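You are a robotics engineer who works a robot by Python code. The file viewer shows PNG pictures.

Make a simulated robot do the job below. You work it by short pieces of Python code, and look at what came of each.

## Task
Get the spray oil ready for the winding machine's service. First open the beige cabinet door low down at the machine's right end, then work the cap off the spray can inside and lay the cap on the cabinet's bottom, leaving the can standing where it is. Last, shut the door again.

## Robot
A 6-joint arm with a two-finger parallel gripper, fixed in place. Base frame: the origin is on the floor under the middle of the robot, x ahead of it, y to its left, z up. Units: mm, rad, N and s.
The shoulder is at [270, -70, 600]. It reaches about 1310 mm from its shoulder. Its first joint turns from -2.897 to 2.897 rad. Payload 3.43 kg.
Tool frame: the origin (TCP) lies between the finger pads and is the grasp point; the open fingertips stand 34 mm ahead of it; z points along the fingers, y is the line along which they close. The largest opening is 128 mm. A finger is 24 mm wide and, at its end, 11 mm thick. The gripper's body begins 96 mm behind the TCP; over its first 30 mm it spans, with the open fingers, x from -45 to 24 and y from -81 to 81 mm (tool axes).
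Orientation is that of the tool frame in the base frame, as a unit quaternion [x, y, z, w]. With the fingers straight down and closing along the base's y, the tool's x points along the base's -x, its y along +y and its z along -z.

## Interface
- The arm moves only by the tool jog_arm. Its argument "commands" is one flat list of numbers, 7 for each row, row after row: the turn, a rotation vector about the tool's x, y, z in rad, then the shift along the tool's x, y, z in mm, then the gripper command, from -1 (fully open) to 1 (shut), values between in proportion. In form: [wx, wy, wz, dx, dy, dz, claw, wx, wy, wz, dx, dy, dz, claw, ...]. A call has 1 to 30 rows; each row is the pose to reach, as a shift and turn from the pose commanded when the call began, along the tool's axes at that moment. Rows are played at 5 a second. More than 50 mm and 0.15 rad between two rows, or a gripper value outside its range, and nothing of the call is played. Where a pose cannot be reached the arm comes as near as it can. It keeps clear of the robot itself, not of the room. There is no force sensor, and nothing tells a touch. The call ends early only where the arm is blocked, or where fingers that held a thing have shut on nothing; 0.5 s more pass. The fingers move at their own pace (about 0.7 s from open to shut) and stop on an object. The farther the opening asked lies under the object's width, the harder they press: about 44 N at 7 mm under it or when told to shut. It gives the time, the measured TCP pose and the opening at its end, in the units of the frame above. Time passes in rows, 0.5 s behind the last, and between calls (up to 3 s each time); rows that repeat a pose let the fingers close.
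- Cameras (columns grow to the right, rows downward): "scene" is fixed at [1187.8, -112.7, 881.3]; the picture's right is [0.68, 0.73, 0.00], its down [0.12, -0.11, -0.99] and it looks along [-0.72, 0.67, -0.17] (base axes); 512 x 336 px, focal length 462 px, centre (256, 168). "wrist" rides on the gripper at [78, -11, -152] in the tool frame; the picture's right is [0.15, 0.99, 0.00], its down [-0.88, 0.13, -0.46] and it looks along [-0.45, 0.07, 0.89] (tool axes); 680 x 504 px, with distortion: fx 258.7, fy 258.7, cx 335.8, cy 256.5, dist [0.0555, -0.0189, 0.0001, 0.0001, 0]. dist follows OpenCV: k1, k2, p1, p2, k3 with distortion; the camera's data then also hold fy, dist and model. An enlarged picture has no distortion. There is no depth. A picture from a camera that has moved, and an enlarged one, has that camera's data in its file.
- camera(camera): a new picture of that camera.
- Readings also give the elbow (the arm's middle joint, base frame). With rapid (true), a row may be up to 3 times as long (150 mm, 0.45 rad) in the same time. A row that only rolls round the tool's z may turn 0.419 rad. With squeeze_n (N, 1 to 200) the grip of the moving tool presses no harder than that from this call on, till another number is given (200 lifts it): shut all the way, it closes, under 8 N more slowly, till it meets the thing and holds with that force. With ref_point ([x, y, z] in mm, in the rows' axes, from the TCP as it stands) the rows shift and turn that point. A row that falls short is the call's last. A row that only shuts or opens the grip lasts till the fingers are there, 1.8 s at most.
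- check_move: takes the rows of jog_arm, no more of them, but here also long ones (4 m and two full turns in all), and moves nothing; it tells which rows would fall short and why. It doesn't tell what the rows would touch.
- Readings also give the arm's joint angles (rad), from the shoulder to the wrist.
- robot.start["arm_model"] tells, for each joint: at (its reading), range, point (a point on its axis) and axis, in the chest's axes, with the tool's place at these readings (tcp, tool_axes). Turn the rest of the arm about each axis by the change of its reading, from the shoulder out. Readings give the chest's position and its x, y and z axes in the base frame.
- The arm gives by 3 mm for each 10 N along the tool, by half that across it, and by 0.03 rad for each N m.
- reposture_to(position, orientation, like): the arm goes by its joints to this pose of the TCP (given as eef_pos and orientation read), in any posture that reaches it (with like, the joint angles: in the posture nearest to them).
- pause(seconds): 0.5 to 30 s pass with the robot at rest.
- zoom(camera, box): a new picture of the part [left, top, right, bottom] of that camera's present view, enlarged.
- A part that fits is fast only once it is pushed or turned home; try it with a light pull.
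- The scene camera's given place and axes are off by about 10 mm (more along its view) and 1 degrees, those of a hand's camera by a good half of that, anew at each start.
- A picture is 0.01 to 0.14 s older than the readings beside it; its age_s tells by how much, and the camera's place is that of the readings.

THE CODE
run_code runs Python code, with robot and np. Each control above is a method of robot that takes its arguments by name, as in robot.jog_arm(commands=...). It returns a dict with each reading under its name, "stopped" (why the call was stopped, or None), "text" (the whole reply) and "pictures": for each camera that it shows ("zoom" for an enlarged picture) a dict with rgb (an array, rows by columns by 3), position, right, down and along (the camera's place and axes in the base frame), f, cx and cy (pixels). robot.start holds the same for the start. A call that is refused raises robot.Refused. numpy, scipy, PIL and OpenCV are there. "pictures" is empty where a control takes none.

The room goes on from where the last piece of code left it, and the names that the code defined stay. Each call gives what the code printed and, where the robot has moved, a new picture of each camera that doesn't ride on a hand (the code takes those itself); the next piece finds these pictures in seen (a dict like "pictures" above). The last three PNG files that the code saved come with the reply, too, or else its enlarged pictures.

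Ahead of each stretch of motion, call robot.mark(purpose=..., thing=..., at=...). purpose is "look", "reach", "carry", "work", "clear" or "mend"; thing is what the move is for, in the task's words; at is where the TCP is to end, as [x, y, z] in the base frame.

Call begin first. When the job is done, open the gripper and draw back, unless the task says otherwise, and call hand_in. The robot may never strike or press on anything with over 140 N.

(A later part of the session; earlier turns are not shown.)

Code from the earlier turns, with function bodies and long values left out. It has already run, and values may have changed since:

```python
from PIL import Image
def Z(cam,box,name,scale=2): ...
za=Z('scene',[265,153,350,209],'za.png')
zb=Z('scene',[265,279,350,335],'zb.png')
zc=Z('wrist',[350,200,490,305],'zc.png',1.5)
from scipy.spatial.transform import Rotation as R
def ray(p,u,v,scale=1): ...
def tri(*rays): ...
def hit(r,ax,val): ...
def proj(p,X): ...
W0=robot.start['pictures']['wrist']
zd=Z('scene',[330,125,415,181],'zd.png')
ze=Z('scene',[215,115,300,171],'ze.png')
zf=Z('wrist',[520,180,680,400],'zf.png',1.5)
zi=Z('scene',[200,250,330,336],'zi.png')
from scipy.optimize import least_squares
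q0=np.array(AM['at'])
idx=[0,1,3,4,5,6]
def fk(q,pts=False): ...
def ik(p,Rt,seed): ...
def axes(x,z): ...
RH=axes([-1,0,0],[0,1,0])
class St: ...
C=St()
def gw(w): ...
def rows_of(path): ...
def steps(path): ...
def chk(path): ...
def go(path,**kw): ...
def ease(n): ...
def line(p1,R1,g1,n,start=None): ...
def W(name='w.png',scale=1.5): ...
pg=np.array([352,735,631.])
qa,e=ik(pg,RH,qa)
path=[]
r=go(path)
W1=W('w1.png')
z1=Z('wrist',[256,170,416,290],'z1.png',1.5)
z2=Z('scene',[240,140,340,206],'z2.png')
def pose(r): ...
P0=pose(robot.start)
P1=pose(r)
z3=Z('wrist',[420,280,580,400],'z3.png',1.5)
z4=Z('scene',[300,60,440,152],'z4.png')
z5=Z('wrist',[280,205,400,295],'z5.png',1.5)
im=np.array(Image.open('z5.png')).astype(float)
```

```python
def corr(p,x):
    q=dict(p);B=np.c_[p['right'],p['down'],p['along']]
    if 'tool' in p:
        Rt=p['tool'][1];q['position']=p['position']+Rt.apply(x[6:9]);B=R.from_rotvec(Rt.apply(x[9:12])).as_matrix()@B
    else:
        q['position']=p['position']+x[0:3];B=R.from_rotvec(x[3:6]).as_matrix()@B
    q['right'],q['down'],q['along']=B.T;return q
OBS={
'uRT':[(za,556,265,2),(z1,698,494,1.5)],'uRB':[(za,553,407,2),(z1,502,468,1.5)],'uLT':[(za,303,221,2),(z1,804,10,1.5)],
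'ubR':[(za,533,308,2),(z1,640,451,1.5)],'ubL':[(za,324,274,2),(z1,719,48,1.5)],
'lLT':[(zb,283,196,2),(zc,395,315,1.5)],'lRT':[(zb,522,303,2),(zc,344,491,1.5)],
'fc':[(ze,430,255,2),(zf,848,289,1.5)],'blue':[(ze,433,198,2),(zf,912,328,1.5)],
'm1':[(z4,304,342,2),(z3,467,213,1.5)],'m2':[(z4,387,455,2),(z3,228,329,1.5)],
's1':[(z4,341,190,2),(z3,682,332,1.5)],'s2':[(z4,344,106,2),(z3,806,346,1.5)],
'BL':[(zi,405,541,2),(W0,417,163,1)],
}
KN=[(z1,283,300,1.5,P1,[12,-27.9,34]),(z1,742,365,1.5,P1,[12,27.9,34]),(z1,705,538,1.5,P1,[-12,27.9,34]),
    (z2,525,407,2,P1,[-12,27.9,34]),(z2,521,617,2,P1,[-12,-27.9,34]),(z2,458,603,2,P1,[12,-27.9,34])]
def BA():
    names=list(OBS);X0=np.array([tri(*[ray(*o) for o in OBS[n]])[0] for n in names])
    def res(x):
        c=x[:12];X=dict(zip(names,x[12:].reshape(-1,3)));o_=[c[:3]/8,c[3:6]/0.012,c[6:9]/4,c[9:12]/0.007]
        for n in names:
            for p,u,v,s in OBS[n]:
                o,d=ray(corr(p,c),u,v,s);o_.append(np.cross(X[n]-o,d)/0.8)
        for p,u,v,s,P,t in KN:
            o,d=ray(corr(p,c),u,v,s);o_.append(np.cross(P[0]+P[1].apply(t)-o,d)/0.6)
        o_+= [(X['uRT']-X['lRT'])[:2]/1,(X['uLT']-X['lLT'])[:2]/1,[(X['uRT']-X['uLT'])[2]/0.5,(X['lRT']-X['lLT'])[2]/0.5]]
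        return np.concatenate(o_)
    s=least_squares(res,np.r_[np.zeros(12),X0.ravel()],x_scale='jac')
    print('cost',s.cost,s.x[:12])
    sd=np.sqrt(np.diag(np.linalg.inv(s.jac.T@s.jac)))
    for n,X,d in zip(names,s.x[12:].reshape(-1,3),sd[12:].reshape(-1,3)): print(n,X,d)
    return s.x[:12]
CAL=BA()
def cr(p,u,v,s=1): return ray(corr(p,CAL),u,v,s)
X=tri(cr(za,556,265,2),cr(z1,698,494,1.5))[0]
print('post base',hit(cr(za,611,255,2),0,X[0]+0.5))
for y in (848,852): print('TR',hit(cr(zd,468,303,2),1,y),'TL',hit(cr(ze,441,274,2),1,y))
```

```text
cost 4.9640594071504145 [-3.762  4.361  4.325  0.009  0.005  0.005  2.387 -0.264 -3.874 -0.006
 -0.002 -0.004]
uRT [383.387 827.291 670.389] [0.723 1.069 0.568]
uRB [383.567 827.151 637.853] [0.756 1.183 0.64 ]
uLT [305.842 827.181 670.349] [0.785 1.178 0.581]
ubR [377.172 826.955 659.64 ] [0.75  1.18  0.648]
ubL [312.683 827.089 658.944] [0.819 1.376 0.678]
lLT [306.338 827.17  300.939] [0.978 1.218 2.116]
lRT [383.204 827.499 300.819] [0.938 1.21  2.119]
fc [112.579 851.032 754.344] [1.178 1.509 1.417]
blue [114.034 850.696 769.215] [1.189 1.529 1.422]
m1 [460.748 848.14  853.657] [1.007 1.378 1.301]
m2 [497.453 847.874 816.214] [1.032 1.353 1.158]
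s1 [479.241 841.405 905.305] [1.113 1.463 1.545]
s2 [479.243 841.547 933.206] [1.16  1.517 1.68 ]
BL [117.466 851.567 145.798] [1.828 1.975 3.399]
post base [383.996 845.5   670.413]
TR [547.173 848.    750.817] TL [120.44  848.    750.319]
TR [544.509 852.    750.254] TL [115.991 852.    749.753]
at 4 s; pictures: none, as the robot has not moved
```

```python
robot.mark(purpose='reach',thing='beige cabinet door handle',at=[345,807,648])
p0=C.p.copy();G=np.array([344.8,807,647.5])
path=[(p0+(G-p0)*np.array([min(1,s_*1.4),s_,min(1,s_*1.4)]),RH,gw(56-10*s_)) for s_ in ease(6)]
path+=[(G,RH,1.0)]
r=go(path);P2=pose(r)
z6=Z('wrist',[256,190,416,310],'z6.png',1.5);z6['tool']=P2
z7=Z('scene',[255,153,340,209],'z7.png')
```

```text
stopped None t 7.1 pos [342.9 809.5 649.5] err [-1.9  2.5  2. ] rerr [ 0.001  0.    -0.003] w 23.9 q [-1.456, 0.583, 0.0, 2.046, -0.129, -1.065, 1.634]
z6.png {'position': array([267.1, 656.9, 637.3]), 'right': array([-0.146, -0.002,  0.989]), 'down': array([ 0.88 , -0.457,  0.129]), 'along': array([0.452, 0.889, 0.068]), 'f': 1095.5, 'cx': 339.3, 'cy': 280.5, 'age_s': 0.044} (507, 680, 3)
z7.png {'position': array([1187.8, -112.7,  881.3]), 'right': array([0.679, 0.734, 0.   ]), 'down': array([ 0.124, -0.115, -0.986]), 'along': array([-0.724,  0.669, -0.169]), 'f': 2769.5, 'cx': 7.0, 'cy': 90.0, 'age_s': 0.048} (336, 512, 3)
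at 7 s; pictures: scene, z6.png, z7.png
```

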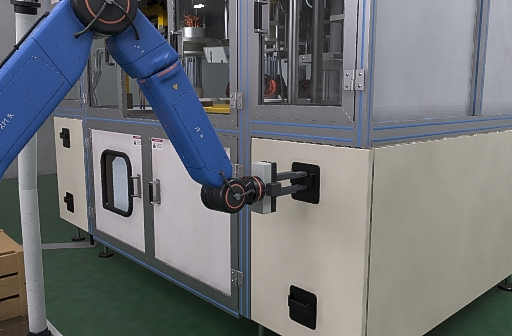

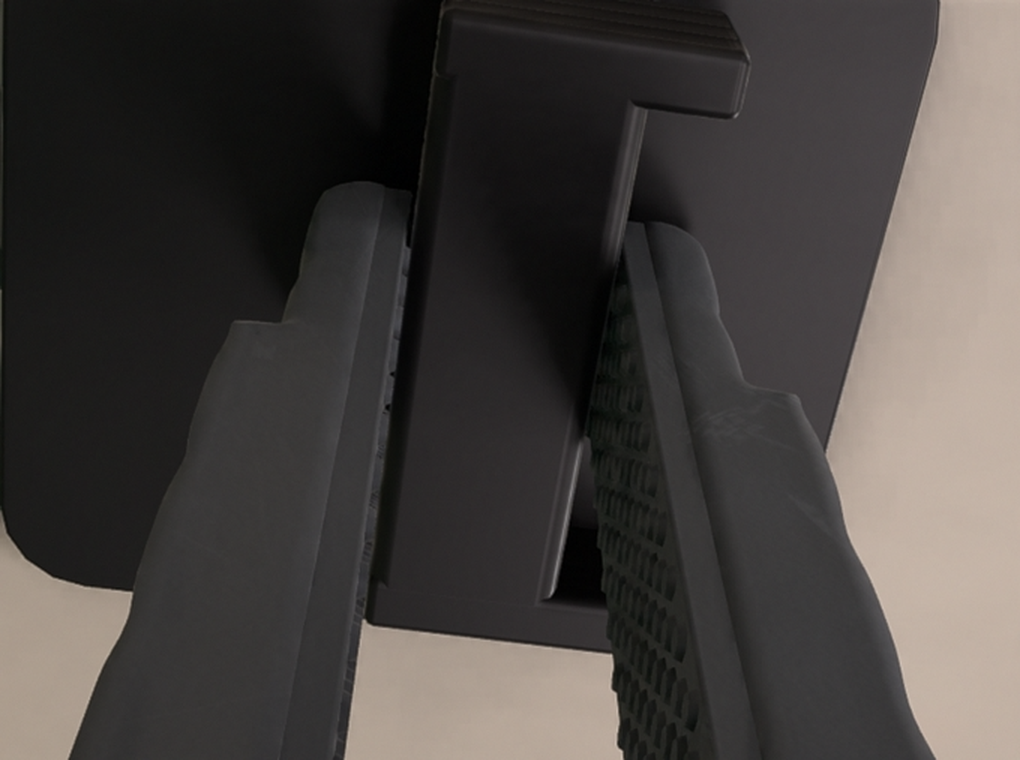

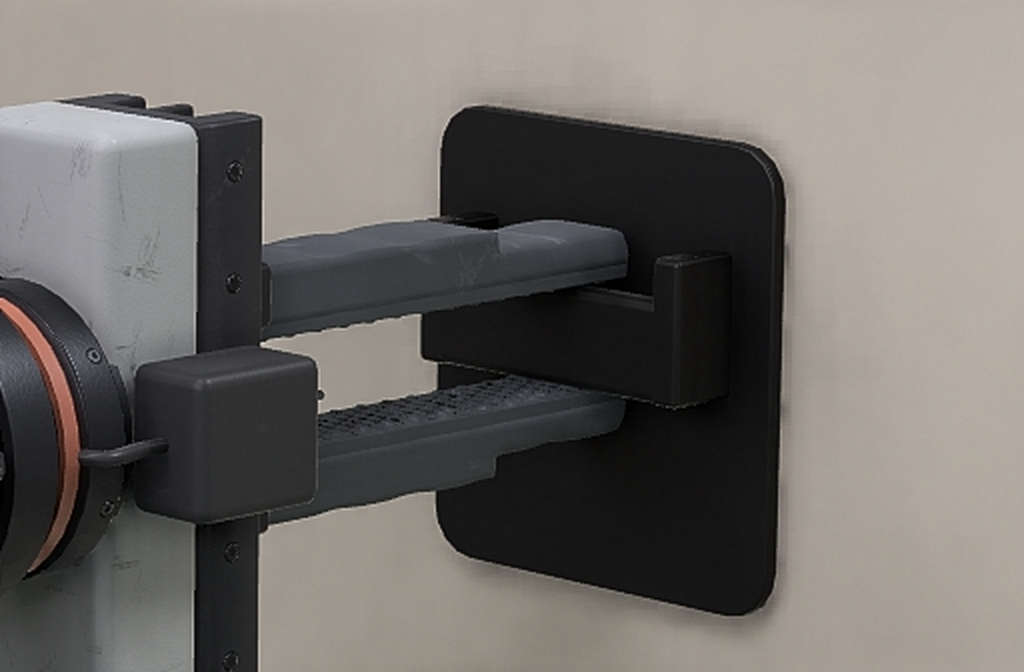

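```python
robot.mark(purpose='work',thing='beige cabinet door',at=[344,789,648])
r=go(line(G+[-0.8,-18,0],RH,1.0,4));P3=pose(r)
z8=Z('scene',[330,125,415,181],'z8.png')
z9=Z('scene',[215,115,300,171],'z9.png')
z10=Z('scene',[255,153,340,209],'z10.png')
```

```text
stopped None t 8.4 pos [345.6 791.3 648.5] err [1.6 2.3 1. ] rerr [0.    0.001 0.007] w 24.0 q [-1.447, 0.562, 0.0, 2.086, -0.148, -1.084, 1.639]
z8.png {'position': array([1187.8, -112.7,  881.3]), 'right': array([0.679, 0.734, 0.   ]), 'down': array([ 0.124, -0.115, -0.986]), 'along': array([-0.724,  0.669, -0.169]), 'f': 2769.5, 'cx': -443.0, 'cy': 258.0, 'age_s': 0.029} (336, 512, 3)
z9.png {'position': array([1187.8, -112.7,  881.3]), 'right': array([0.679, 0.734, 0.   ]), 'down': array([ 0.124, -0.115, -0.986]), 'along': array([-0.724,  0.669, -0.169]), 'f': 2769.5, 'cx': 247.0, 'cy': 318.0, 'age_s': 0.029} (336, 512, 3)
z10.png {'position': array([1187.8, -112.7,  881.3]), 'right': array([0.679, 0.734, 0.   ]), 'down': array([ 0.124, -0.115, -0.986]), 'along': array([-0.724,  0.669, -0.169]), 'f': 2769.5, 'cx': 7.0, 'cy': 90.0, 'age_s': 0.029} (336, 512, 3)
at 8 s; pictures: scene, z8.png, z9.png, z10.png
```

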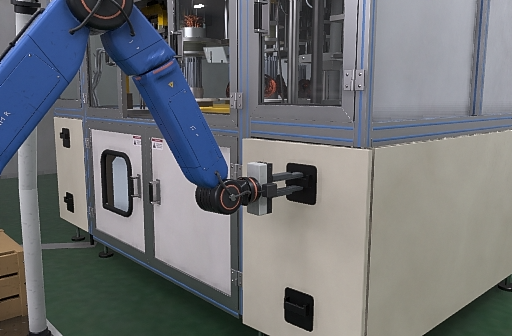

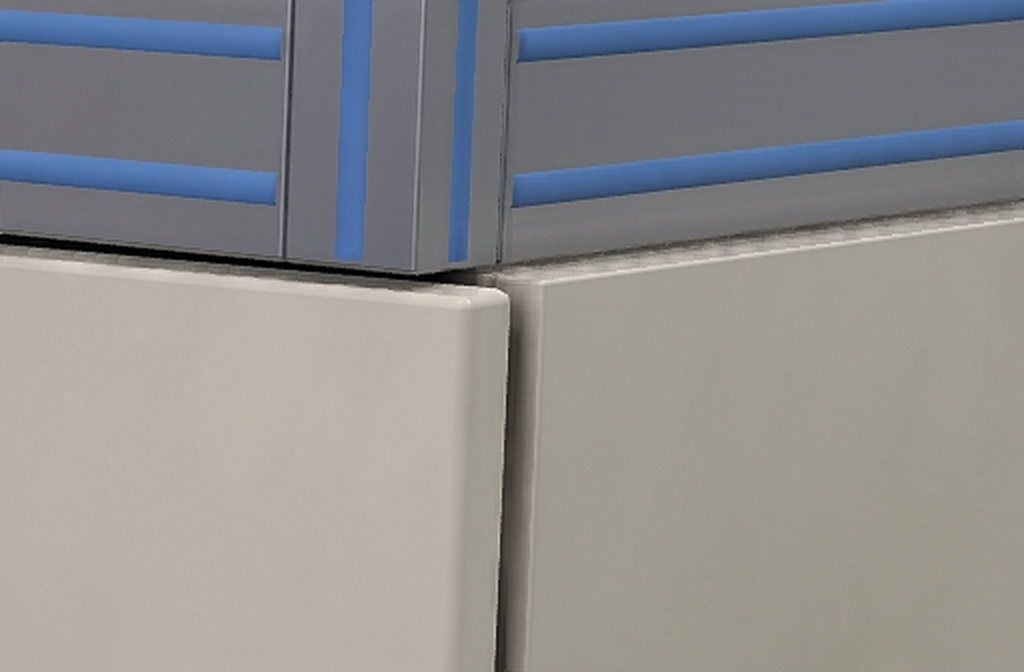

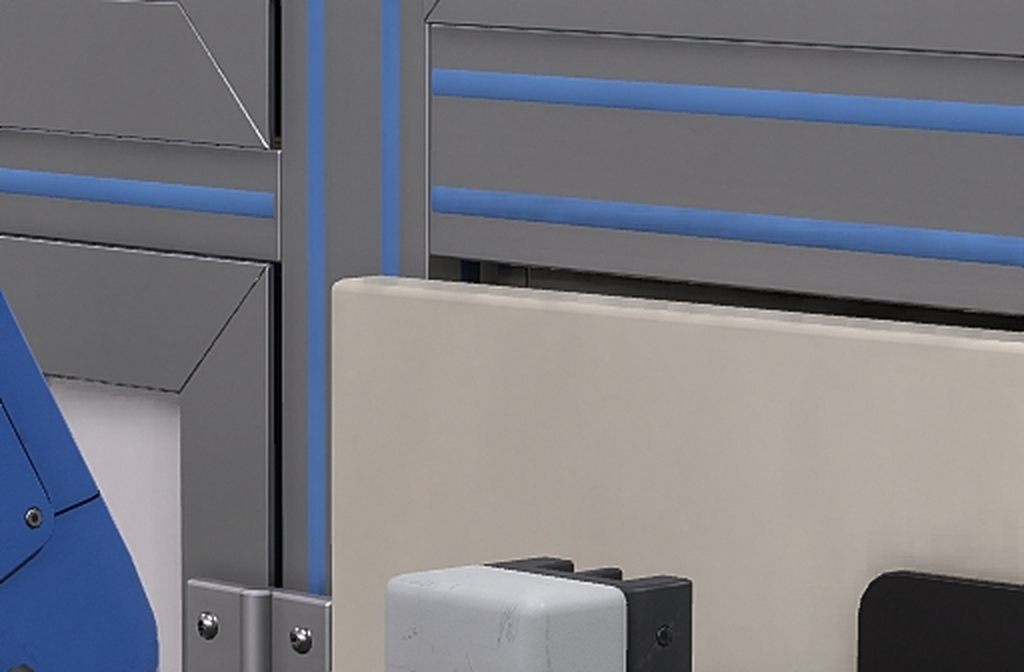

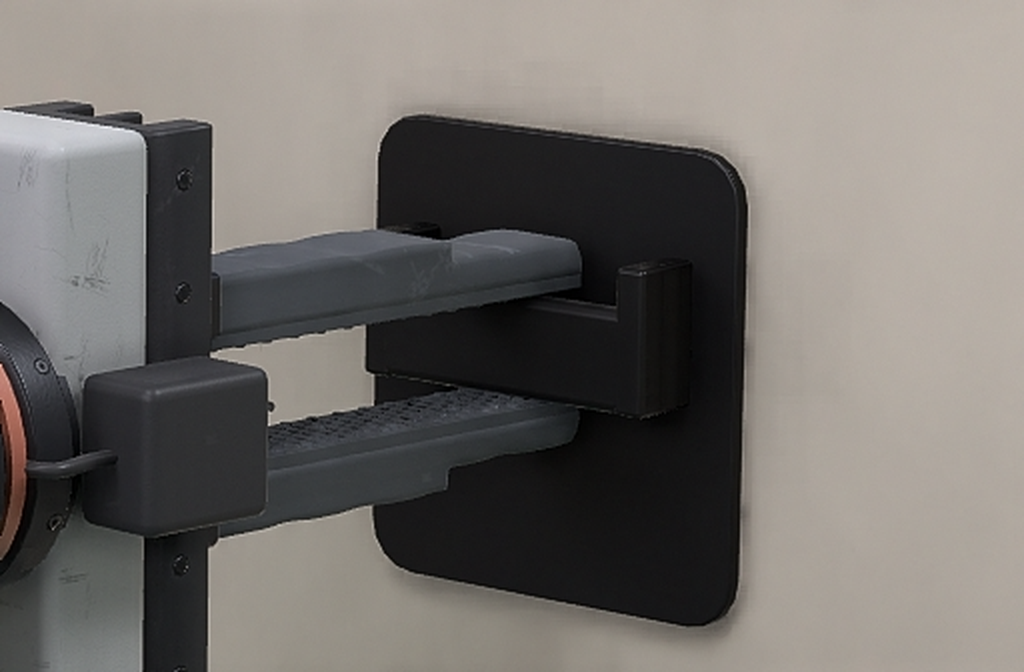

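```python
H=np.array([548.,847.,647.5]);K0=G+[0,21.5,0]
def door_pose(a,lag,H=H,K0=K0):
    k=H+R.from_euler('z',a,degrees=True).apply(K0-H);Rt=R.from_euler('z',a-lag,degrees=True)*RH
    return k-Rt.apply([0,0,21.5]),Rt
q=np.array(r['joint angles'])
for a,lag in ((45,6),(80,8),(90,10),(95,13),(100,18)):
    q,e=ik(*door_pose(a,lag),q);print(a,q,e)
path=[door_pose(5+40*s_,5+1*s_)+(1.0,) for s_ in ease(10)]
print(steps(path))
robot.mark(purpose='work',thing='beige cabinet door',at=[float(v) for v in path[-1][0]])
r=go(path);P4=pose(r)
z11=Z('scene',[330,125,415,181],'z11.png')
W4=W('w4.png');W4['tool']=P4
```

```text
45 [-1.044  0.59   0.     2.04  -1.25  -1.396  2.054] 0.0
80 [-0.88   0.803  0.     1.565 -1.846 -1.83   2.308] 0.0
90 [-0.868  0.885  0.     1.387 -1.931 -1.966  2.367] 0.0
95 [-0.86   0.917  0.     1.318 -1.947 -2.007  2.393] 0.0042
100 [-0.847  0.931  0.     1.281 -1.945 -2.007  2.412] 0.0225
(10, array([18.784,  0.088]))
stopped None t 10.8 pos [427.7 672.8 649.2] err [-3.228 -0.726  1.7  ] rerr [-0.004 -0.001  0.015] w 24.0 q [-1.047, 0.585, 0.0, 2.033, -1.265, -1.396, 2.065]
z11.png {'position': array([1187.8, -112.7,  881.3]), 'right': array([0.679, 0.734, 0.   ]), 'down': array([ 0.124, -0.115, -0.986]), 'along': array([-0.724,  0.669, -0.169]), 'f': 2769.5, 'cx': -443.0, 'cy': 258.0, 'age_s': 0.04} (336, 512, 3)
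at 11 s; pictures: scene, z11.png, w4.png
```

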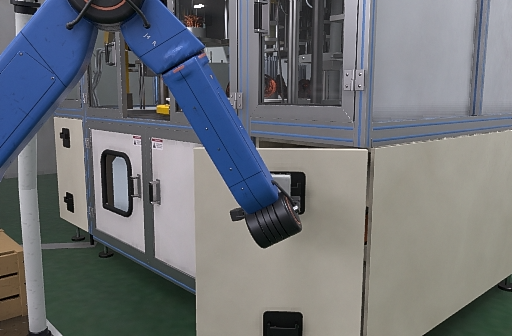

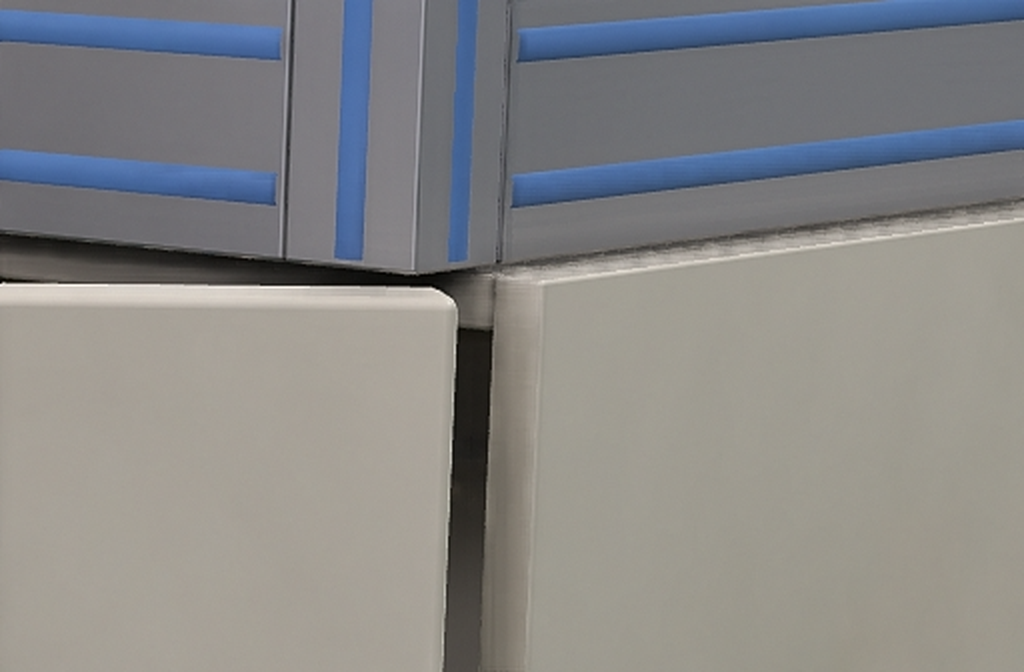

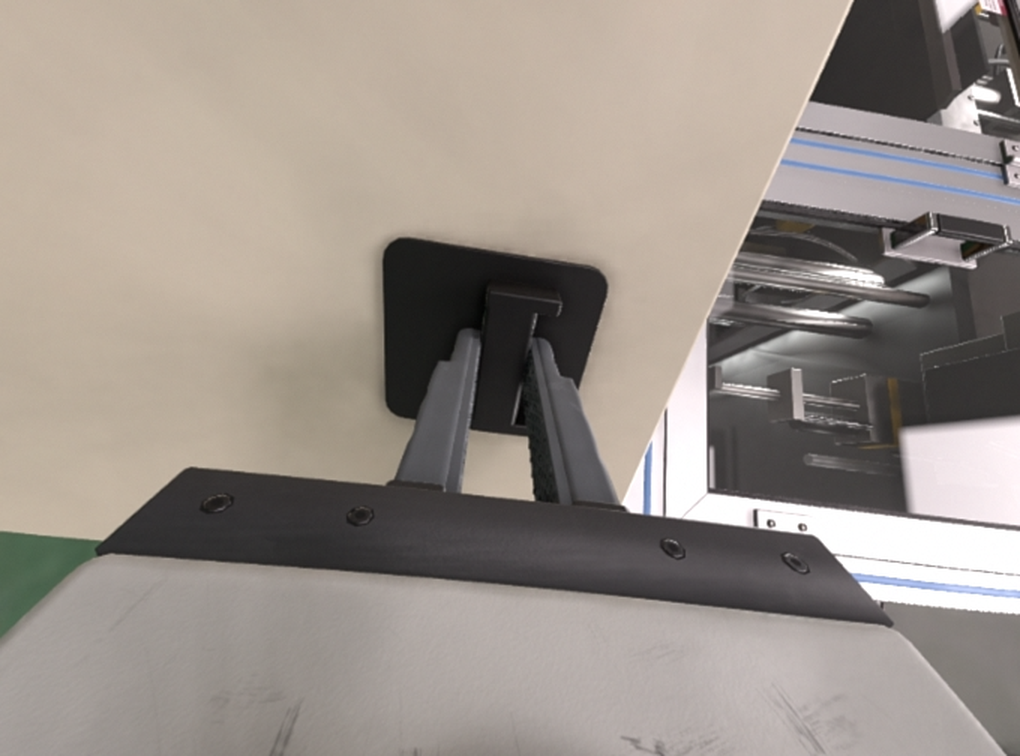

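```python
H=np.array([549.,843.5,647.5])
def dp(a,lag): return door_pose(a,lag,H,K0)
path=[dp(45+46*s_,6+4.5*s_)+(1.0,) for s_ in ease(11)]
chk(path)
robot.mark(purpose='work',thing='beige cabinet door',at=[float(v) for v in path[-1][0]])
r=go(path);P5=pose(r)
z12=Z('scene',[250,100,500,264],'z12.png')
W5=W('w5.png');W5['tool']=P5
```

```text
(11, array([19.86 ,  0.085]))
every row is in reach
stopped None t 13.5 pos [586.6 635.9 648.9] err [-2.167 -0.144  1.4  ] rerr [ 0.001 -0.001  0.015] w 24.0 q [-0.869, 0.88, 0.0, 1.384, -1.946, -1.981, 2.367]
z12.png {'position': array([1187.8, -112.7,  881.3]), 'right': array([0.679, 0.734, 0.   ]), 'down': array([ 0.124, -0.115, -0.986]), 'along': array([-0.724,  0.669, -0.169]), 'f': 945.3, 'cx': 12.3, 'cy': 139.3, 'age_s': 0.051} (336, 512, 3)
at 13 s; pictures: scene, z12.png, w5.png
```

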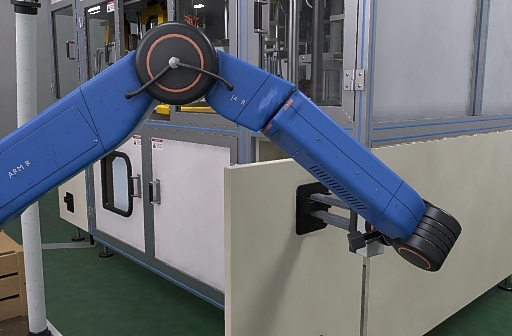

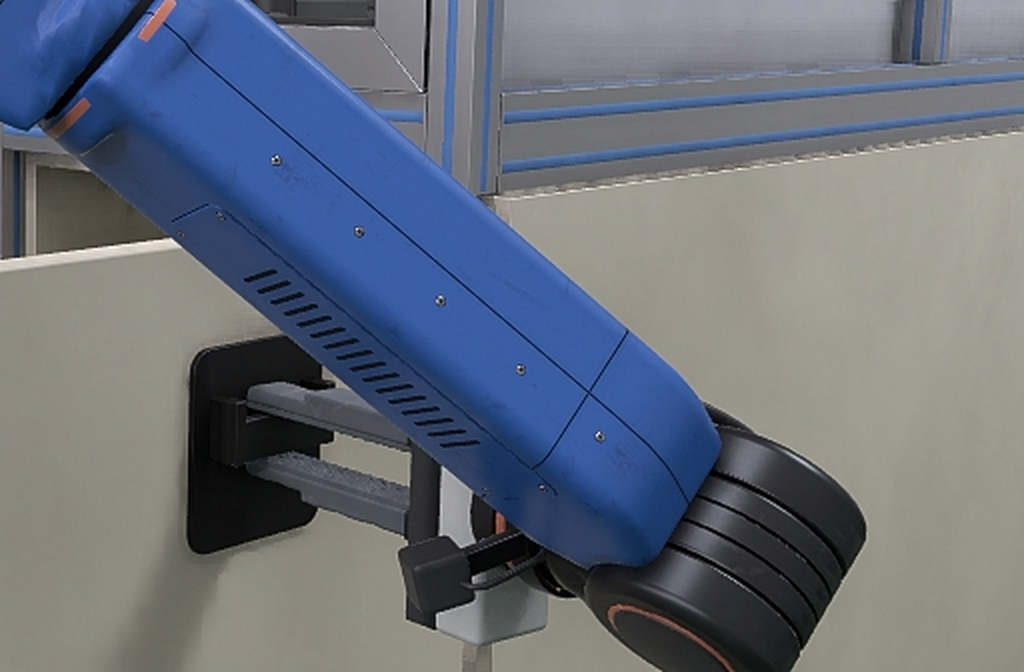

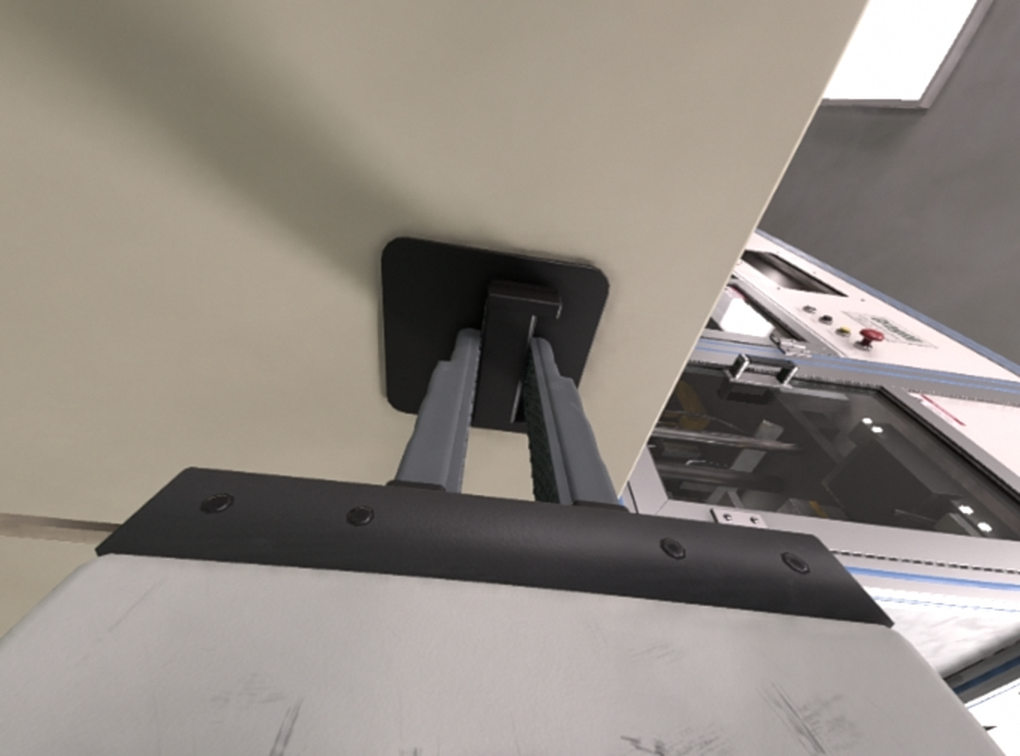

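```python
from scipy.interpolate import PchipInterpolator, CubicSpline
def ori(yaw,pitch,roll=0):
    # roll 0: fingers close level, camera underneath; roll 90: as at the handle
    return R.from_euler('z',yaw,degrees=True)*R.from_euler('x',-pitch,degrees=True)*axes([0,0,-1],[0,1,0])*R.from_euler('z',roll,degrees=True)
print((ori(80.5,0,90).inv()*C.R).magnitude())
def spheres(q,g):
    p,Rt,P=fk(q,True);w=(1-g)*64/2;S=[]
    for sg in (-1,1):
        for z in (26,0,-30,-60,-90): S.append(('finger',p+Rt.apply([0,sg*(w+7),z]),13))
    for y in (-70,-35,0,35,70):
        for z in (-110,-140): S.append(('body',p+Rt.apply([0,y,z]),28))
    S.append(('box',p+Rt.apply([-32,0,-115]),20));S.append(('cam',p+Rt.apply([82,-5,-162]),30))
    S.append(('flange',p+Rt.apply([0,0,-190]),45));S.append(('wrist',P[5],68))
    for s_ in np.linspace(0,1,8): S.append(('fore',P[4]+(P[5]-P[4])*s_,55))
    for s_ in (0,0.5): S.append(('elbow',P[3]+(P[4]-P[3])*s_,80-30*s_))
    for s_ in np.linspace(0.4,0.9,5): S.append(('upper',P[1]+(P[3]-P[1])*s_,70))
    return S
def dbox(c,lo,hi): return np.linalg.norm(np.maximum(0,np.maximum(np.array(lo)-c,c-np.array(hi))))
BOX={'door':([522,410,140],[555,850,753]),'handle':([545,595,635],[572,680,672]),'top':([-2000,845,735],[560,2000,2200]),'left':([-2000,845,100],[130,2000,760]),'right':([530,860,100],[560,2000,760]),'bottom':([100,860,100],[560,2000,165])}
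def clear(path,q=None,verbose=True):
    q=np.array(C.last['joint angles']) if q is None else q
    for p,Rt,g in path:
        q,e=ik(np.array(p),Rt,q)
        m=min((dbox(c,*b)-rad,n,bn) for n,c,rad in spheres(q,g) for bn,b in BOX.items())
        if verbose: print(np.round(p),np.round(q[idx],2),e,round(m[0]),m[1:])
    return q
def spline(wps,n):
    A=np.array(wps,float)  # x y z yaw pitch roll width
    d=[0]
    for a,b in zip(A[:-1],A[1:]):
        d.append(d[-1]+max(np.linalg.norm(b[:3]-a[:3])/45,(ori(*a[3:6]).inv()*ori(*b[3:6])).magnitude()/0.135,0.3))
    f=PchipInterpolator(np.array(d)/d[-1],A)
    v=np.minimum(1,np.minimum((np.arange(n)+0.7)/3,(n-np.arange(n)-0.3)/3));s=np.cumsum(v)/v.sum()
    return [(a[:3],ori(*a[3:6]),gw(a[6])) for a in f(np.clip(s,0,1))]
DOOR_OPEN=(C.p.copy(),C.R)
wps=[list(C.p)+[80.5,0,90,50],[632,628,650,73,0,90,54],[655,605,745,55,0,75,60],[590,580,838,28,6,48,66],[430,590,825,8,18,20,74],[345,625,680,0,33,3,80],[330,660,560,0,40,0,84]]
path=[(C.p,C.R,gw(50))]+spline(wps,25)
clear(path);chk(path)
```

```text
9.614813431917819e-17
[589. 636. 648.] [-0.87  0.88  1.39 -1.94 -1.97  2.36] 0.0 -5 ('finger', 'handle')
[600. 634. 648.] [-0.85  0.88  1.39 -1.93 -1.96  2.37] 0.0 -5 ('finger', 'handle')
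[625. 630. 649.] [-0.82  0.88  1.39 -1.9  -1.94  2.38] 0.0 16 ('finger', 'handle')
[639. 624. 657.] [-0.79  0.85  1.44 -1.86 -1.89  2.36] 0.0 32 ('finger', 'handle')
[648. 617. 685.] [-0.76  0.79  1.5  -1.81 -1.84  2.31] 0.0 41 ('finger', 'handle')
[654. 610. 721.] [-0.74  0.72  1.55 -1.76 -1.79  2.24] 0.0 51 ('finger', 'handle')
[655. 604. 748.] [-0.73  0.66  1.61 -1.71 -1.74  2.16] 0.0 66 ('finger', 'handle')
[651. 598. 771.] [-0.72  0.59  1.67 -1.66 -1.67  2.09] 0.0 72 ('finger', 'door')
[642. 592. 794.] [-0.72  0.52  1.74 -1.62 -1.59  2.01] 0.0 68 ('finger', 'door')
[629. 587. 814.] [-0.73  0.44  1.81 -1.57 -1.51  1.94] 0.0 65 ('finger', 'door')
[613. 582. 829.] [-0.74  0.37  1.88 -1.53 -1.41  1.86] 0.0 63 ('finger', 'door')
[596. 580. 837.] [-0.77  0.31  1.94 -1.49 -1.32  1.76] 0.0 54 ('cam', 'door')
[575. 580. 838.] [-0.8   0.25  2.01 -1.43 -1.21  1.66] 0.0 31 ('cam', 'door')
[543. 581. 836.] [-0.86  0.18  2.08 -1.36 -1.08  1.53] 0.0 13 ('cam', 'door')
[505. 584. 834.] [-0.94  0.12  2.15 -1.28 -0.93  1.41] 0.0 14 ('cam', 'door')
[467. 586. 830.] [-1.04  0.06  2.2  -1.19 -0.78  1.29] 0.0 37 ('cam', 'door')
[435. 589. 826.] [-1.13  0.02  2.22 -1.11 -0.63  1.19] 0.0 54 ('body', 'door')
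[410. 594. 813.] [-1.21  0.01  2.24 -1.04 -0.51  1.08] 0.0 60 ('body', 'door')
[386. 601. 783.] [-1.29  0.03  2.25 -0.89 -0.41  0.9 ] 0.0 59 ('body', 'door')
[365. 610. 742.] [-1.36  0.08  2.27 -0.68 -0.34  0.66] 0.0 63 ('body', 'door')
[350. 620. 700.] [-1.4   0.13  2.27 -0.49 -0.31  0.45] 0.0 74 ('body', 'door')
[342. 630. 663.] [-1.43  0.19  2.26 -0.4  -0.31  0.34] 0.0 83 ('body', 'door')
[335. 640. 626.] [-1.44  0.26  2.25 -0.34 -0.31  0.26] 0.0 89 ('body', 'door')
[331. 650. 591.] [-1.46  0.32  2.24 -0.29 -0.32  0.21] 0.0 93 ('body', 'door')
[330. 657. 569.] [-1.46  0.36  2.23 -0.26 -0.33  0.18] 0.0 94 ('body', 'door')
[330. 660. 560.] [-1.46  0.37  2.23 -0.26 -0.34  0.17] 0.0 94 ('body', 'door')
(26, array([46.487,  0.132]))
every row is in reach
at 13 s; pictures: scene
```

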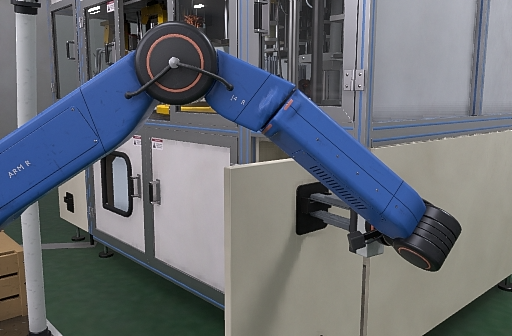

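```python
wps=[list(C.p)+[80.5,0,90,50],[632,628,650,73,0,90,54],[655,605,755,55,0,75,60],[590,580,860,28,9,48,66],[430,590,845,8,20,20,74],[345,625,690,-2,33,3,80],[330,660,560,-4.7,40,0,84]]
path=[(C.p,C.R,gw(50))]+spline(wps,27)
clear(path[10:18],q=clear(path[:10],verbose=False));print(steps(path))
robot.mark(purpose='reach',thing='spray can in the cabinet',at=[330,660,560])
r=go(path);P6=pose(r)
W6=W('w6.png');W6['tool']=P6
```

```text
[623. 585. 840.] [-0.73  0.39  1.81 -1.59 -1.45  1.96] 0.0 75 ('finger', 'door')
[608. 581. 854.] [-0.75  0.32  1.87 -1.57 -1.36  1.9 ] 0.0 77 ('finger', 'door')
[592. 580. 860.] [-0.78  0.26  1.92 -1.54 -1.25  1.82] 0.0 70 ('cam', 'door')
[570. 580. 859.] [-0.82  0.2   1.98 -1.5  -1.14  1.73] 0.0 53 ('cam', 'door')
[537. 582. 858.] [-0.88  0.14  2.05 -1.44 -1.01  1.62] 0.0 44 ('cam', 'door')
[499. 584. 855.] [-0.96  0.08  2.11 -1.37 -0.86  1.52] 0.0 45 ('cam', 'door')
[463. 587. 851.] [-1.05  0.03  2.16 -1.3  -0.71  1.41] 0.0 61 ('cam', 'door')
[433. 590. 846.] [-1.14 -0.    2.18 -1.24 -0.58  1.33] 0.0 73 ('finger', 'door')
(28, array([43.823,  0.121]))
stopped None t 19.9 pos [331.6 662.2 561.7] err [1.6 2.2 1.7] rerr [-0.002 -0.002 -0.001] w 83.0 q [-1.489, 0.37, 0.0, 2.222, 0.002, -0.323, -0.003]
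at 20 s; pictures: scene, w6.png
```

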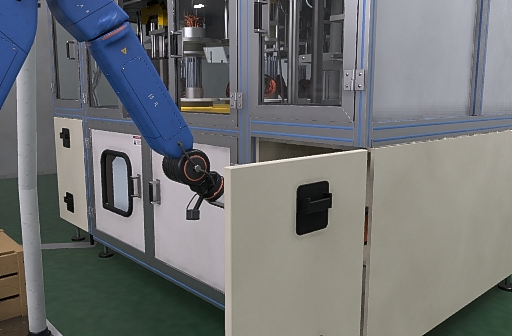

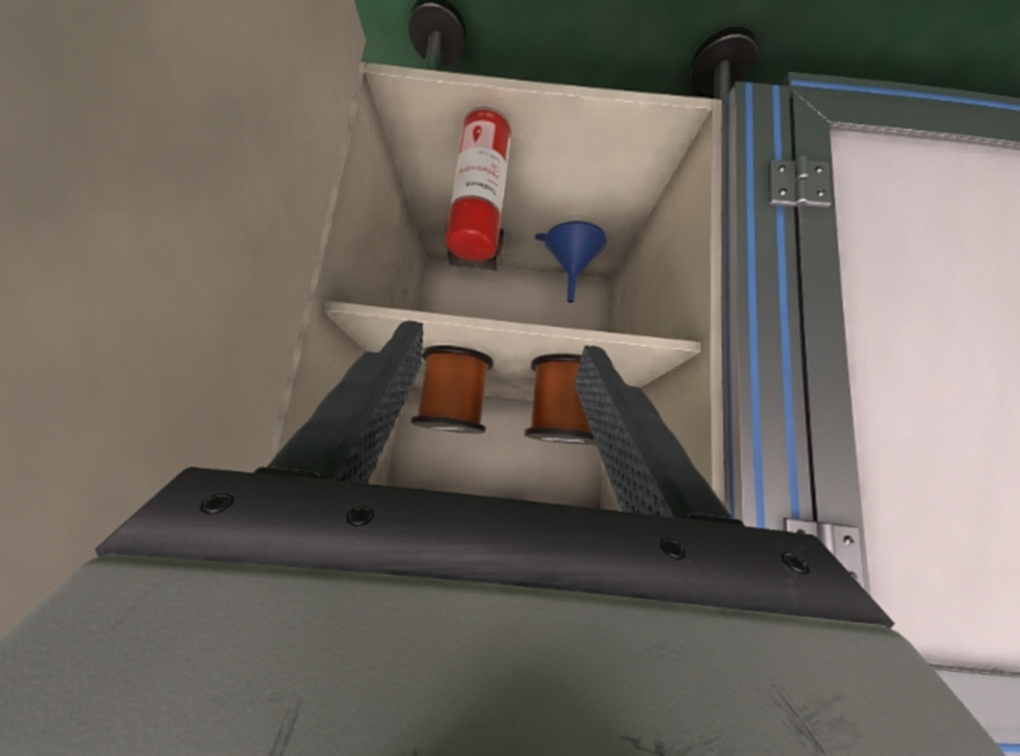

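```python
def ZW(box,name,scale=1.5):
    z=robot.zoom(camera='wrist',box=box)['pictures']['zoom'];z['tool']=pose(C.last)
    im=Image.fromarray(z['rgb']);im.resize((int(im.width*scale),int(im.height*scale)),Image.LANCZOS).save(name);return z
a1=ZW([236,62,400,185],'a1.png')
a2=ZW([200,20,500,245],'a2.png')
a3=ZW([262,105,376,190],'a3.png')
```

```text
at 20 s; pictures: a1.png, a2.png, a3.png
```

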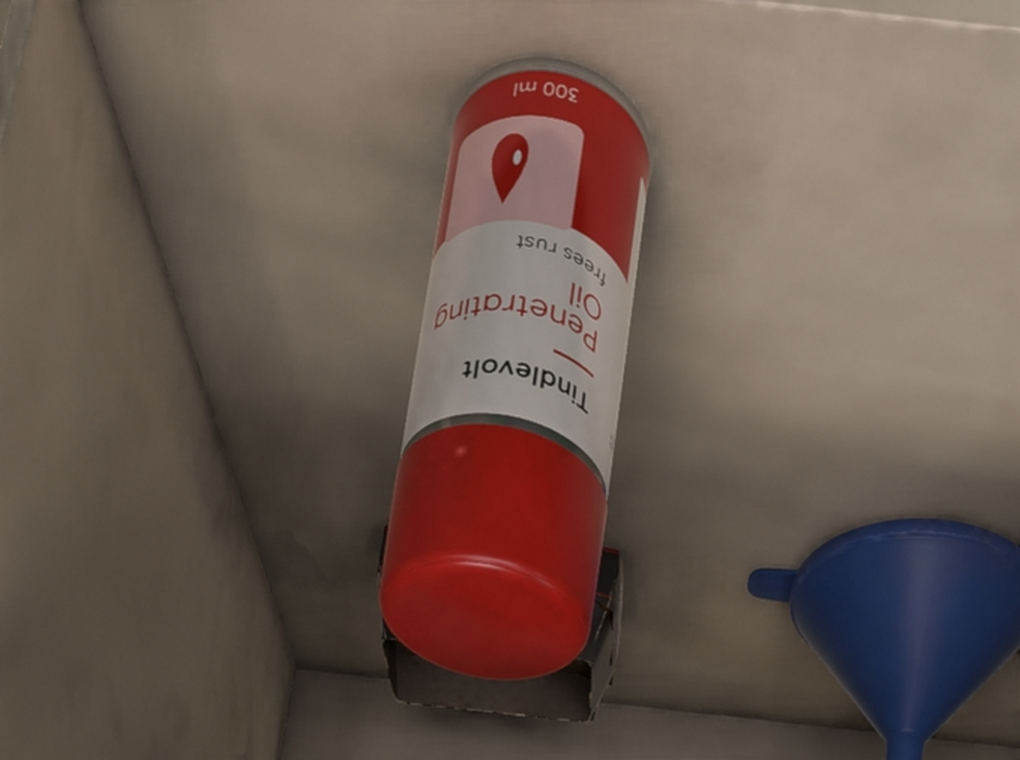

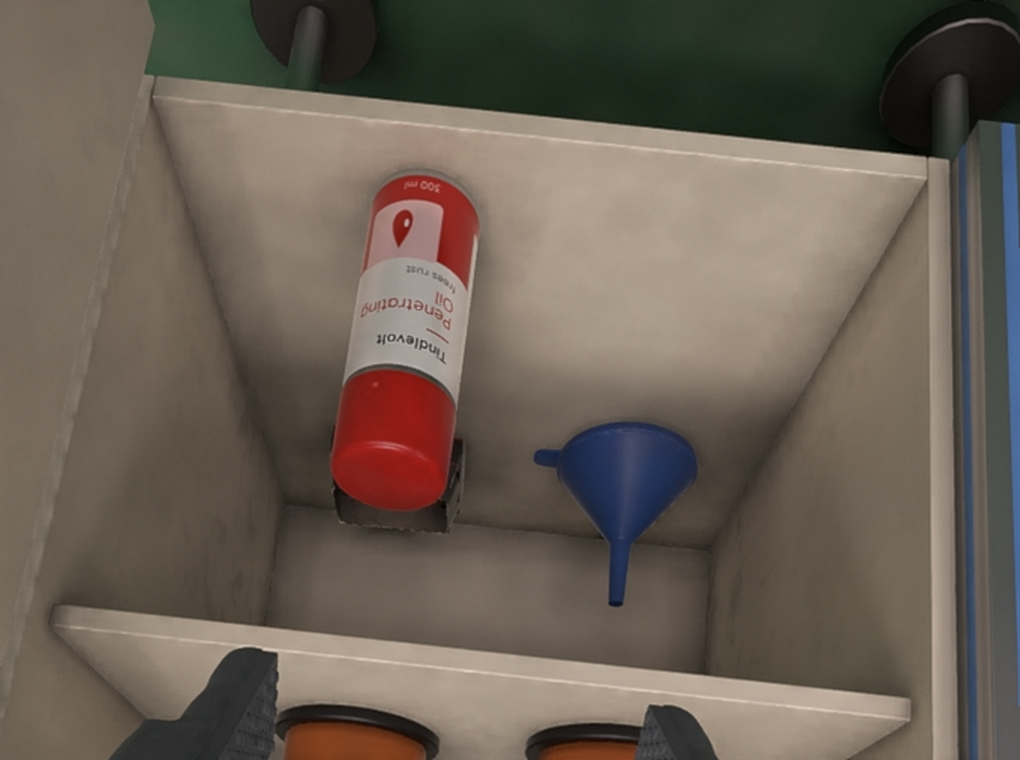

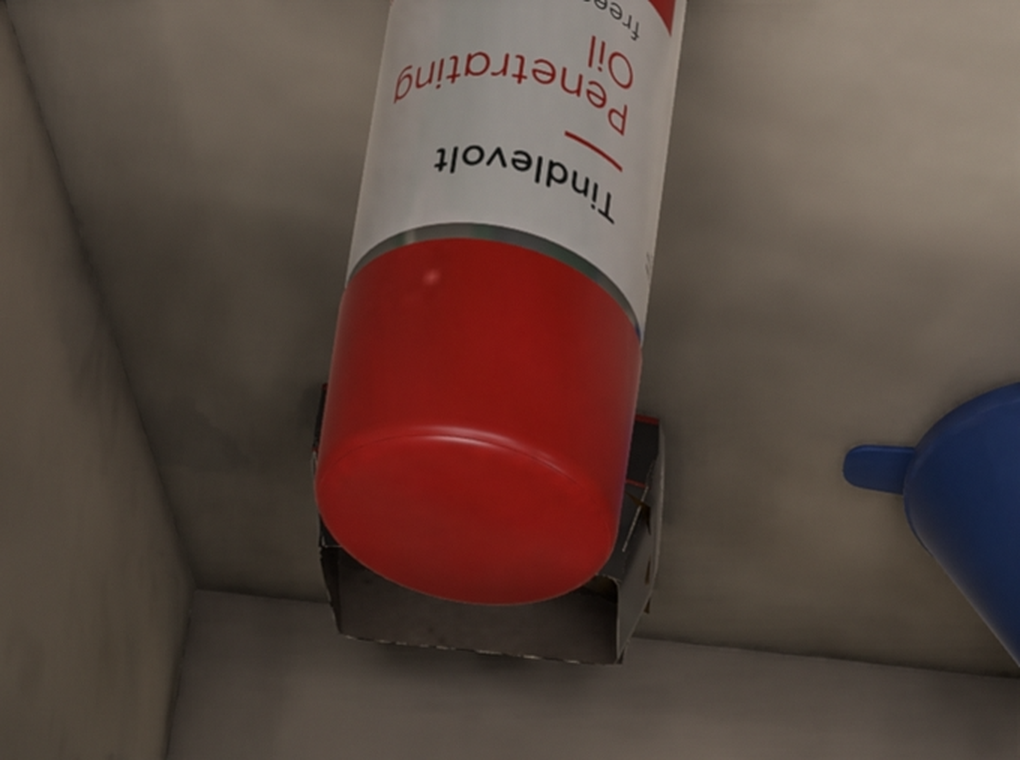

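```python
for y in (868,872):
    print(y,[hit(cr(a2,u,v,1.5),1,y) for u,v in ((153,96),(926,177),(156,77),(927,157),(146,75),(948,160))])
zb_=hit(cr(a2,540,136,1.5),1,871)[2];print('bottom z',zb_)
print('back',hit(cr(a2,287,504,1.5),2,zb_),hit(cr(a2,712,549,1.5),2,zb_))
xr=hit(cr(a2,153,96,1.5),1,871)[0];xl=hit(cr(a2,926,177,1.5),1,871)[0]
print('shelf',[hit(cr(a2,u,v,1.5),0,x) for u,v,x in ((57,604,xr),(52,622,xr),(909,698,xl),(909,718,xl))])
print('can foot front',hit(cr(a1,548,58,1.5),2,zb_))
print('funnel',hit(cr(a2,630,422,1.5),2,zb_),hit(cr(a2,697,468,1.5),2,zb_),hit(cr(a2,557,465,1.5),2,zb_))
def fitcan(items,zb_,x0=(400,935,27,300,350)):
    # items: (pic,scale,kind,pts)
    def res(x):
        cx,cy,rad,zs,zt=x[:5];zf=x[5];o_=[(zf-zb_)/3]
        for p,s,kind,pts in items:
            for u,v in pts:
                o,d=cr(p,u,v,s)
                if kind=='side':
                    n=np.array([d[1],-d[0]]);n/=np.linalg.norm(n);o_.append(abs(n@(np.array([cx,cy])-o[:2]))-rad)
                else:
                    z,rr={'foot':(zf,rad),'seam':(zs,rad),'top':(zt,rad-2)}[kind]
                    X=hit((o,d),2,z);o_.append((np.hypot(X[0]-cx,X[1]-cy)-rr)*abs(d[2]))
        return np.array(o_)
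    s=least_squares(res,list(x0)+[zb_]);print(s.x,s.fun);return s.x
IT=[(a1,1.5,'side',[(452,135),(420,340),(403,445),(648,185),(630,330),(608,480)]),(a1,1.5,'foot',[(548,58),(490,72),(620,88)]),
    (a3,1.5,'seam',[(470,238),(380,258),(590,275)]),(a3,1.5,'top',[(490,605),(380,577),(575,590)])]
can=fitcan(IT,zb_)
```

```text
868 [array([533.096, 868.   , 162.143]), array([129.144, 868.   , 159.29 ]), array([533.897, 868.   , 149.69 ]), array([128.563, 868.   , 146.355]), array([539.29 , 868.   , 149.109]), array([117.561, 868.   , 146.796])]
872 [array([535.272, 872.   , 157.461]), array([127.015, 872.   , 154.579]), array([536.081, 872.   , 144.876]), array([126.428, 872.   , 141.506]), array([541.532, 872.   , 144.289]), array([115.308, 872.   , 141.951])]
bottom z 156.8338461482054
back [ 532.792 1268.615  156.834] [ 124.963 1263.225  156.834]
shelf [array([534.728, 893.329, 437.96 ]), array([534.728, 892.592, 447.616]), array([127.548, 888.616, 438.495]), array([127.548, 888.618, 448.432])]
can foot front [392.562 897.065 156.834]
funnel [ 238.161 1092.063  156.834] [ 173.383 1140.102  156.834] [ 286.203 1157.491  156.834]
[391.22  928.071  31.852 286.768 360.107 157.645] [ 0.27   0.602  0.078  0.001 -0.255  0.035 -0.708 -0.062 -0.283  0.14
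 -0.121 -0.301  0.353 -3.58  -0.763  5.116]
at 20 s; pictures: none, as the robot has not moved
```

```python
can=fitcan(IT,zb_,(391,928,32,287,325))
o,d=cr(a3,465,437,1.5);print('near top edge',hit((o,d),1,can[1]-can[2]+2))
print('box',hit(cr(a3,660,420,1.5),2,zb_),hit(cr(a3,323,385,1.5),2,zb_))
BOX.update({'shelf':([120,886,436],[540,1270,450]),'bottom':([100,868,100],[560,2000,158]),'left':([-2000,845,100],[128,2000,760]),'right':([533,868,100],[560,2000,760])})
q=np.array(C.last['joint angles'])
for pt in (0,10,20,30,40,50):
    print(pt);clear([(np.array([391,928,315.]),ori(-6.9,pt),gw(90)),(np.array([391,928,360.]),ori(-6.9,pt),gw(64)),(np.array([260,935,185.]),ori(0,pt),gw(64))])
```

```text
[391.509 928.865  31.859 286.145 330.862 156.856] [ 0.007  0.482 -0.043 -0.12  -0.031  0.26  -0.484 -0.017 -0.316  0.272
 -0.138 -0.367  0.422 -0.184  0.156  0.078]
near top edge [389.553 899.005 329.595]
box [ 365.532 1136.968  156.834] [ 471.753 1138.429  156.834]
0
[391. 928. 315.] [-1.45  1.21  1.6   0.   -1.24 -0.  ] 0.0 47 ('body', 'door')
[391. 928. 360.] [-1.45  1.14  1.64  0.   -1.21 -0.  ] 0.0 47 ('body', 'door')
[260. 935. 185.] [-1.58  1.42  1.43  0.01 -1.28 -0.  ] 0.0 14 ('finger', 'bottom')
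10
[391. 928. 315.] [-1.45  1.14  1.63  0.   -1.03 -0.  ] 0.0 47 ('body', 'door')
[391. 928. 360.] [-1.45  1.07  1.66  0.   -0.99 -0.  ] 0.0 47 ('body', 'door')
[260. 935. 185.] [-1.58  1.35  1.49  0.02 -1.09 -0.  ] 0.0 9 ('finger', 'bottom')
20
[391. 928. 315.] [-1.45  1.09  1.63  0.   -0.8  -0.  ] 0.0 46 ('body', 'door')
[391. 928. 360.] [-1.45  1.02  1.66  0.   -0.76 -0.  ] 0.0 35 ('box', 'shelf')
[260. 935. 185.] [-1.58  1.29  1.51  0.02 -0.88 -0.01] 0.0 5 ('finger', 'bottom')
30
[391. 928. 315.] [-1.45  1.04  1.61  0.   -0.56 -0.  ] 0.0 34 ('box', 'shelf')
[391. 928. 360.] [-1.45  0.98  1.63  0.   -0.51 -0.  ] 0.0 21 ('body', 'shelf')
[260. 935. 185.] [-1.58  1.24  1.5   0.02 -0.65 -0.01] 0.0 1 ('finger', 'bottom')
40
[391. 928. 315.] [-1.45  1.02  1.55  0.   -0.3  -0.  ] 0.0 14 ('box', 'shelf')
[391. 928. 360.] [-1.45  0.96  1.57  0.   -0.26 -0.  ] 0.0 6 ('body', 'shelf')
[260. 935. 185.] [-1.58  1.21  1.46  0.03 -0.4  -0.02] 0.0 -3 ('finger', 'bottom')
50
[391. 928. 315.] [-1.45  1.01  1.47  0.   -0.04 -0.  ] 0.0 -6 ('box', 'shelf')
[391. 928. 360.] [-1.45  0.95  1.48 -0.03  0.01  0.03] 0.0 -8 ('body', 'shelf')
[260. 935. 185.] [-1.58  1.19  1.39  0.06 -0.15 -0.05] 0.0 -6 ('finger', 'bottom')
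at 20 s; pictures: none, as the robot has not moved
```

```python
wps=[[330,660,560,-4.7,40,0,84],[358,735,410,-6,29,0,87],[379,828,326,-6.9,20,0,90]]
path=spline(wps,11);clear(path);print(steps(path))
robot.mark(purpose='reach',thing='cap of the spray can',at=[390,915,315])
r=go(path);P7=pose(r)
W7=W('w7.png');W7['tool']=P7
b1=ZW([215,75,455,255],'b1.png')
b2=ZW([266,160,406,265],'b2.png')
```

```text
[331. 662. 552.] [-1.49  0.39  2.23  0.   -0.36 -0.  ] 0.0 100 ('body', 'door')
[335. 669. 532.] [-1.48  0.43  2.23 -0.   -0.43  0.  ] 0.0 97 ('body', 'door')
[340. 681. 502.] [-1.48  0.5   2.23 -0.   -0.53  0.  ] 0.0 92 ('body', 'door')
[346. 696. 470.] [-1.47  0.58  2.21 -0.01 -0.63  0.  ] 0.0 87 ('body', 'door')
[352. 714. 441.] [-1.47  0.66  2.18 -0.01 -0.72  0.  ] 0.0 82 ('body', 'door')
[357. 733. 413.] [-1.46  0.74  2.14 -0.01 -0.8   0.  ] 0.0 77 ('body', 'door')
[363. 754. 387.] [-1.46  0.81  2.09 -0.01 -0.86  0.  ] 0.0 72 ('body', 'door')
[369. 779. 363.] [-1.45  0.88  2.03 -0.   -0.91  0.  ] 0.0 67 ('body', 'door')
[374. 804. 343.] [-1.45  0.94  1.96 -0.   -0.95  0.  ] 0.0 62 ('body', 'door')
[378. 821. 331.] [-1.45  0.98  1.92 -0.   -0.97  0.  ] 0.0 59 ('body', 'door')
[379. 828. 326.] [-1.45  1.    1.9   0.   -0.97 -0.  ] 0.0 58 ('body', 'door')
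(11, array([35.744,  0.044]))
stopped None t 22.5 pos [377.7 828.6 328.1] err [-1.3  0.6  2.1] rerr [ 0.    -0.004  0.007] w 88.9 q [-1.45, 0.988, 0.0, 1.901, -0.003, -0.972, -0.003]
at 23 s; pictures: scene, w7.png, b1.png, b2.png
```

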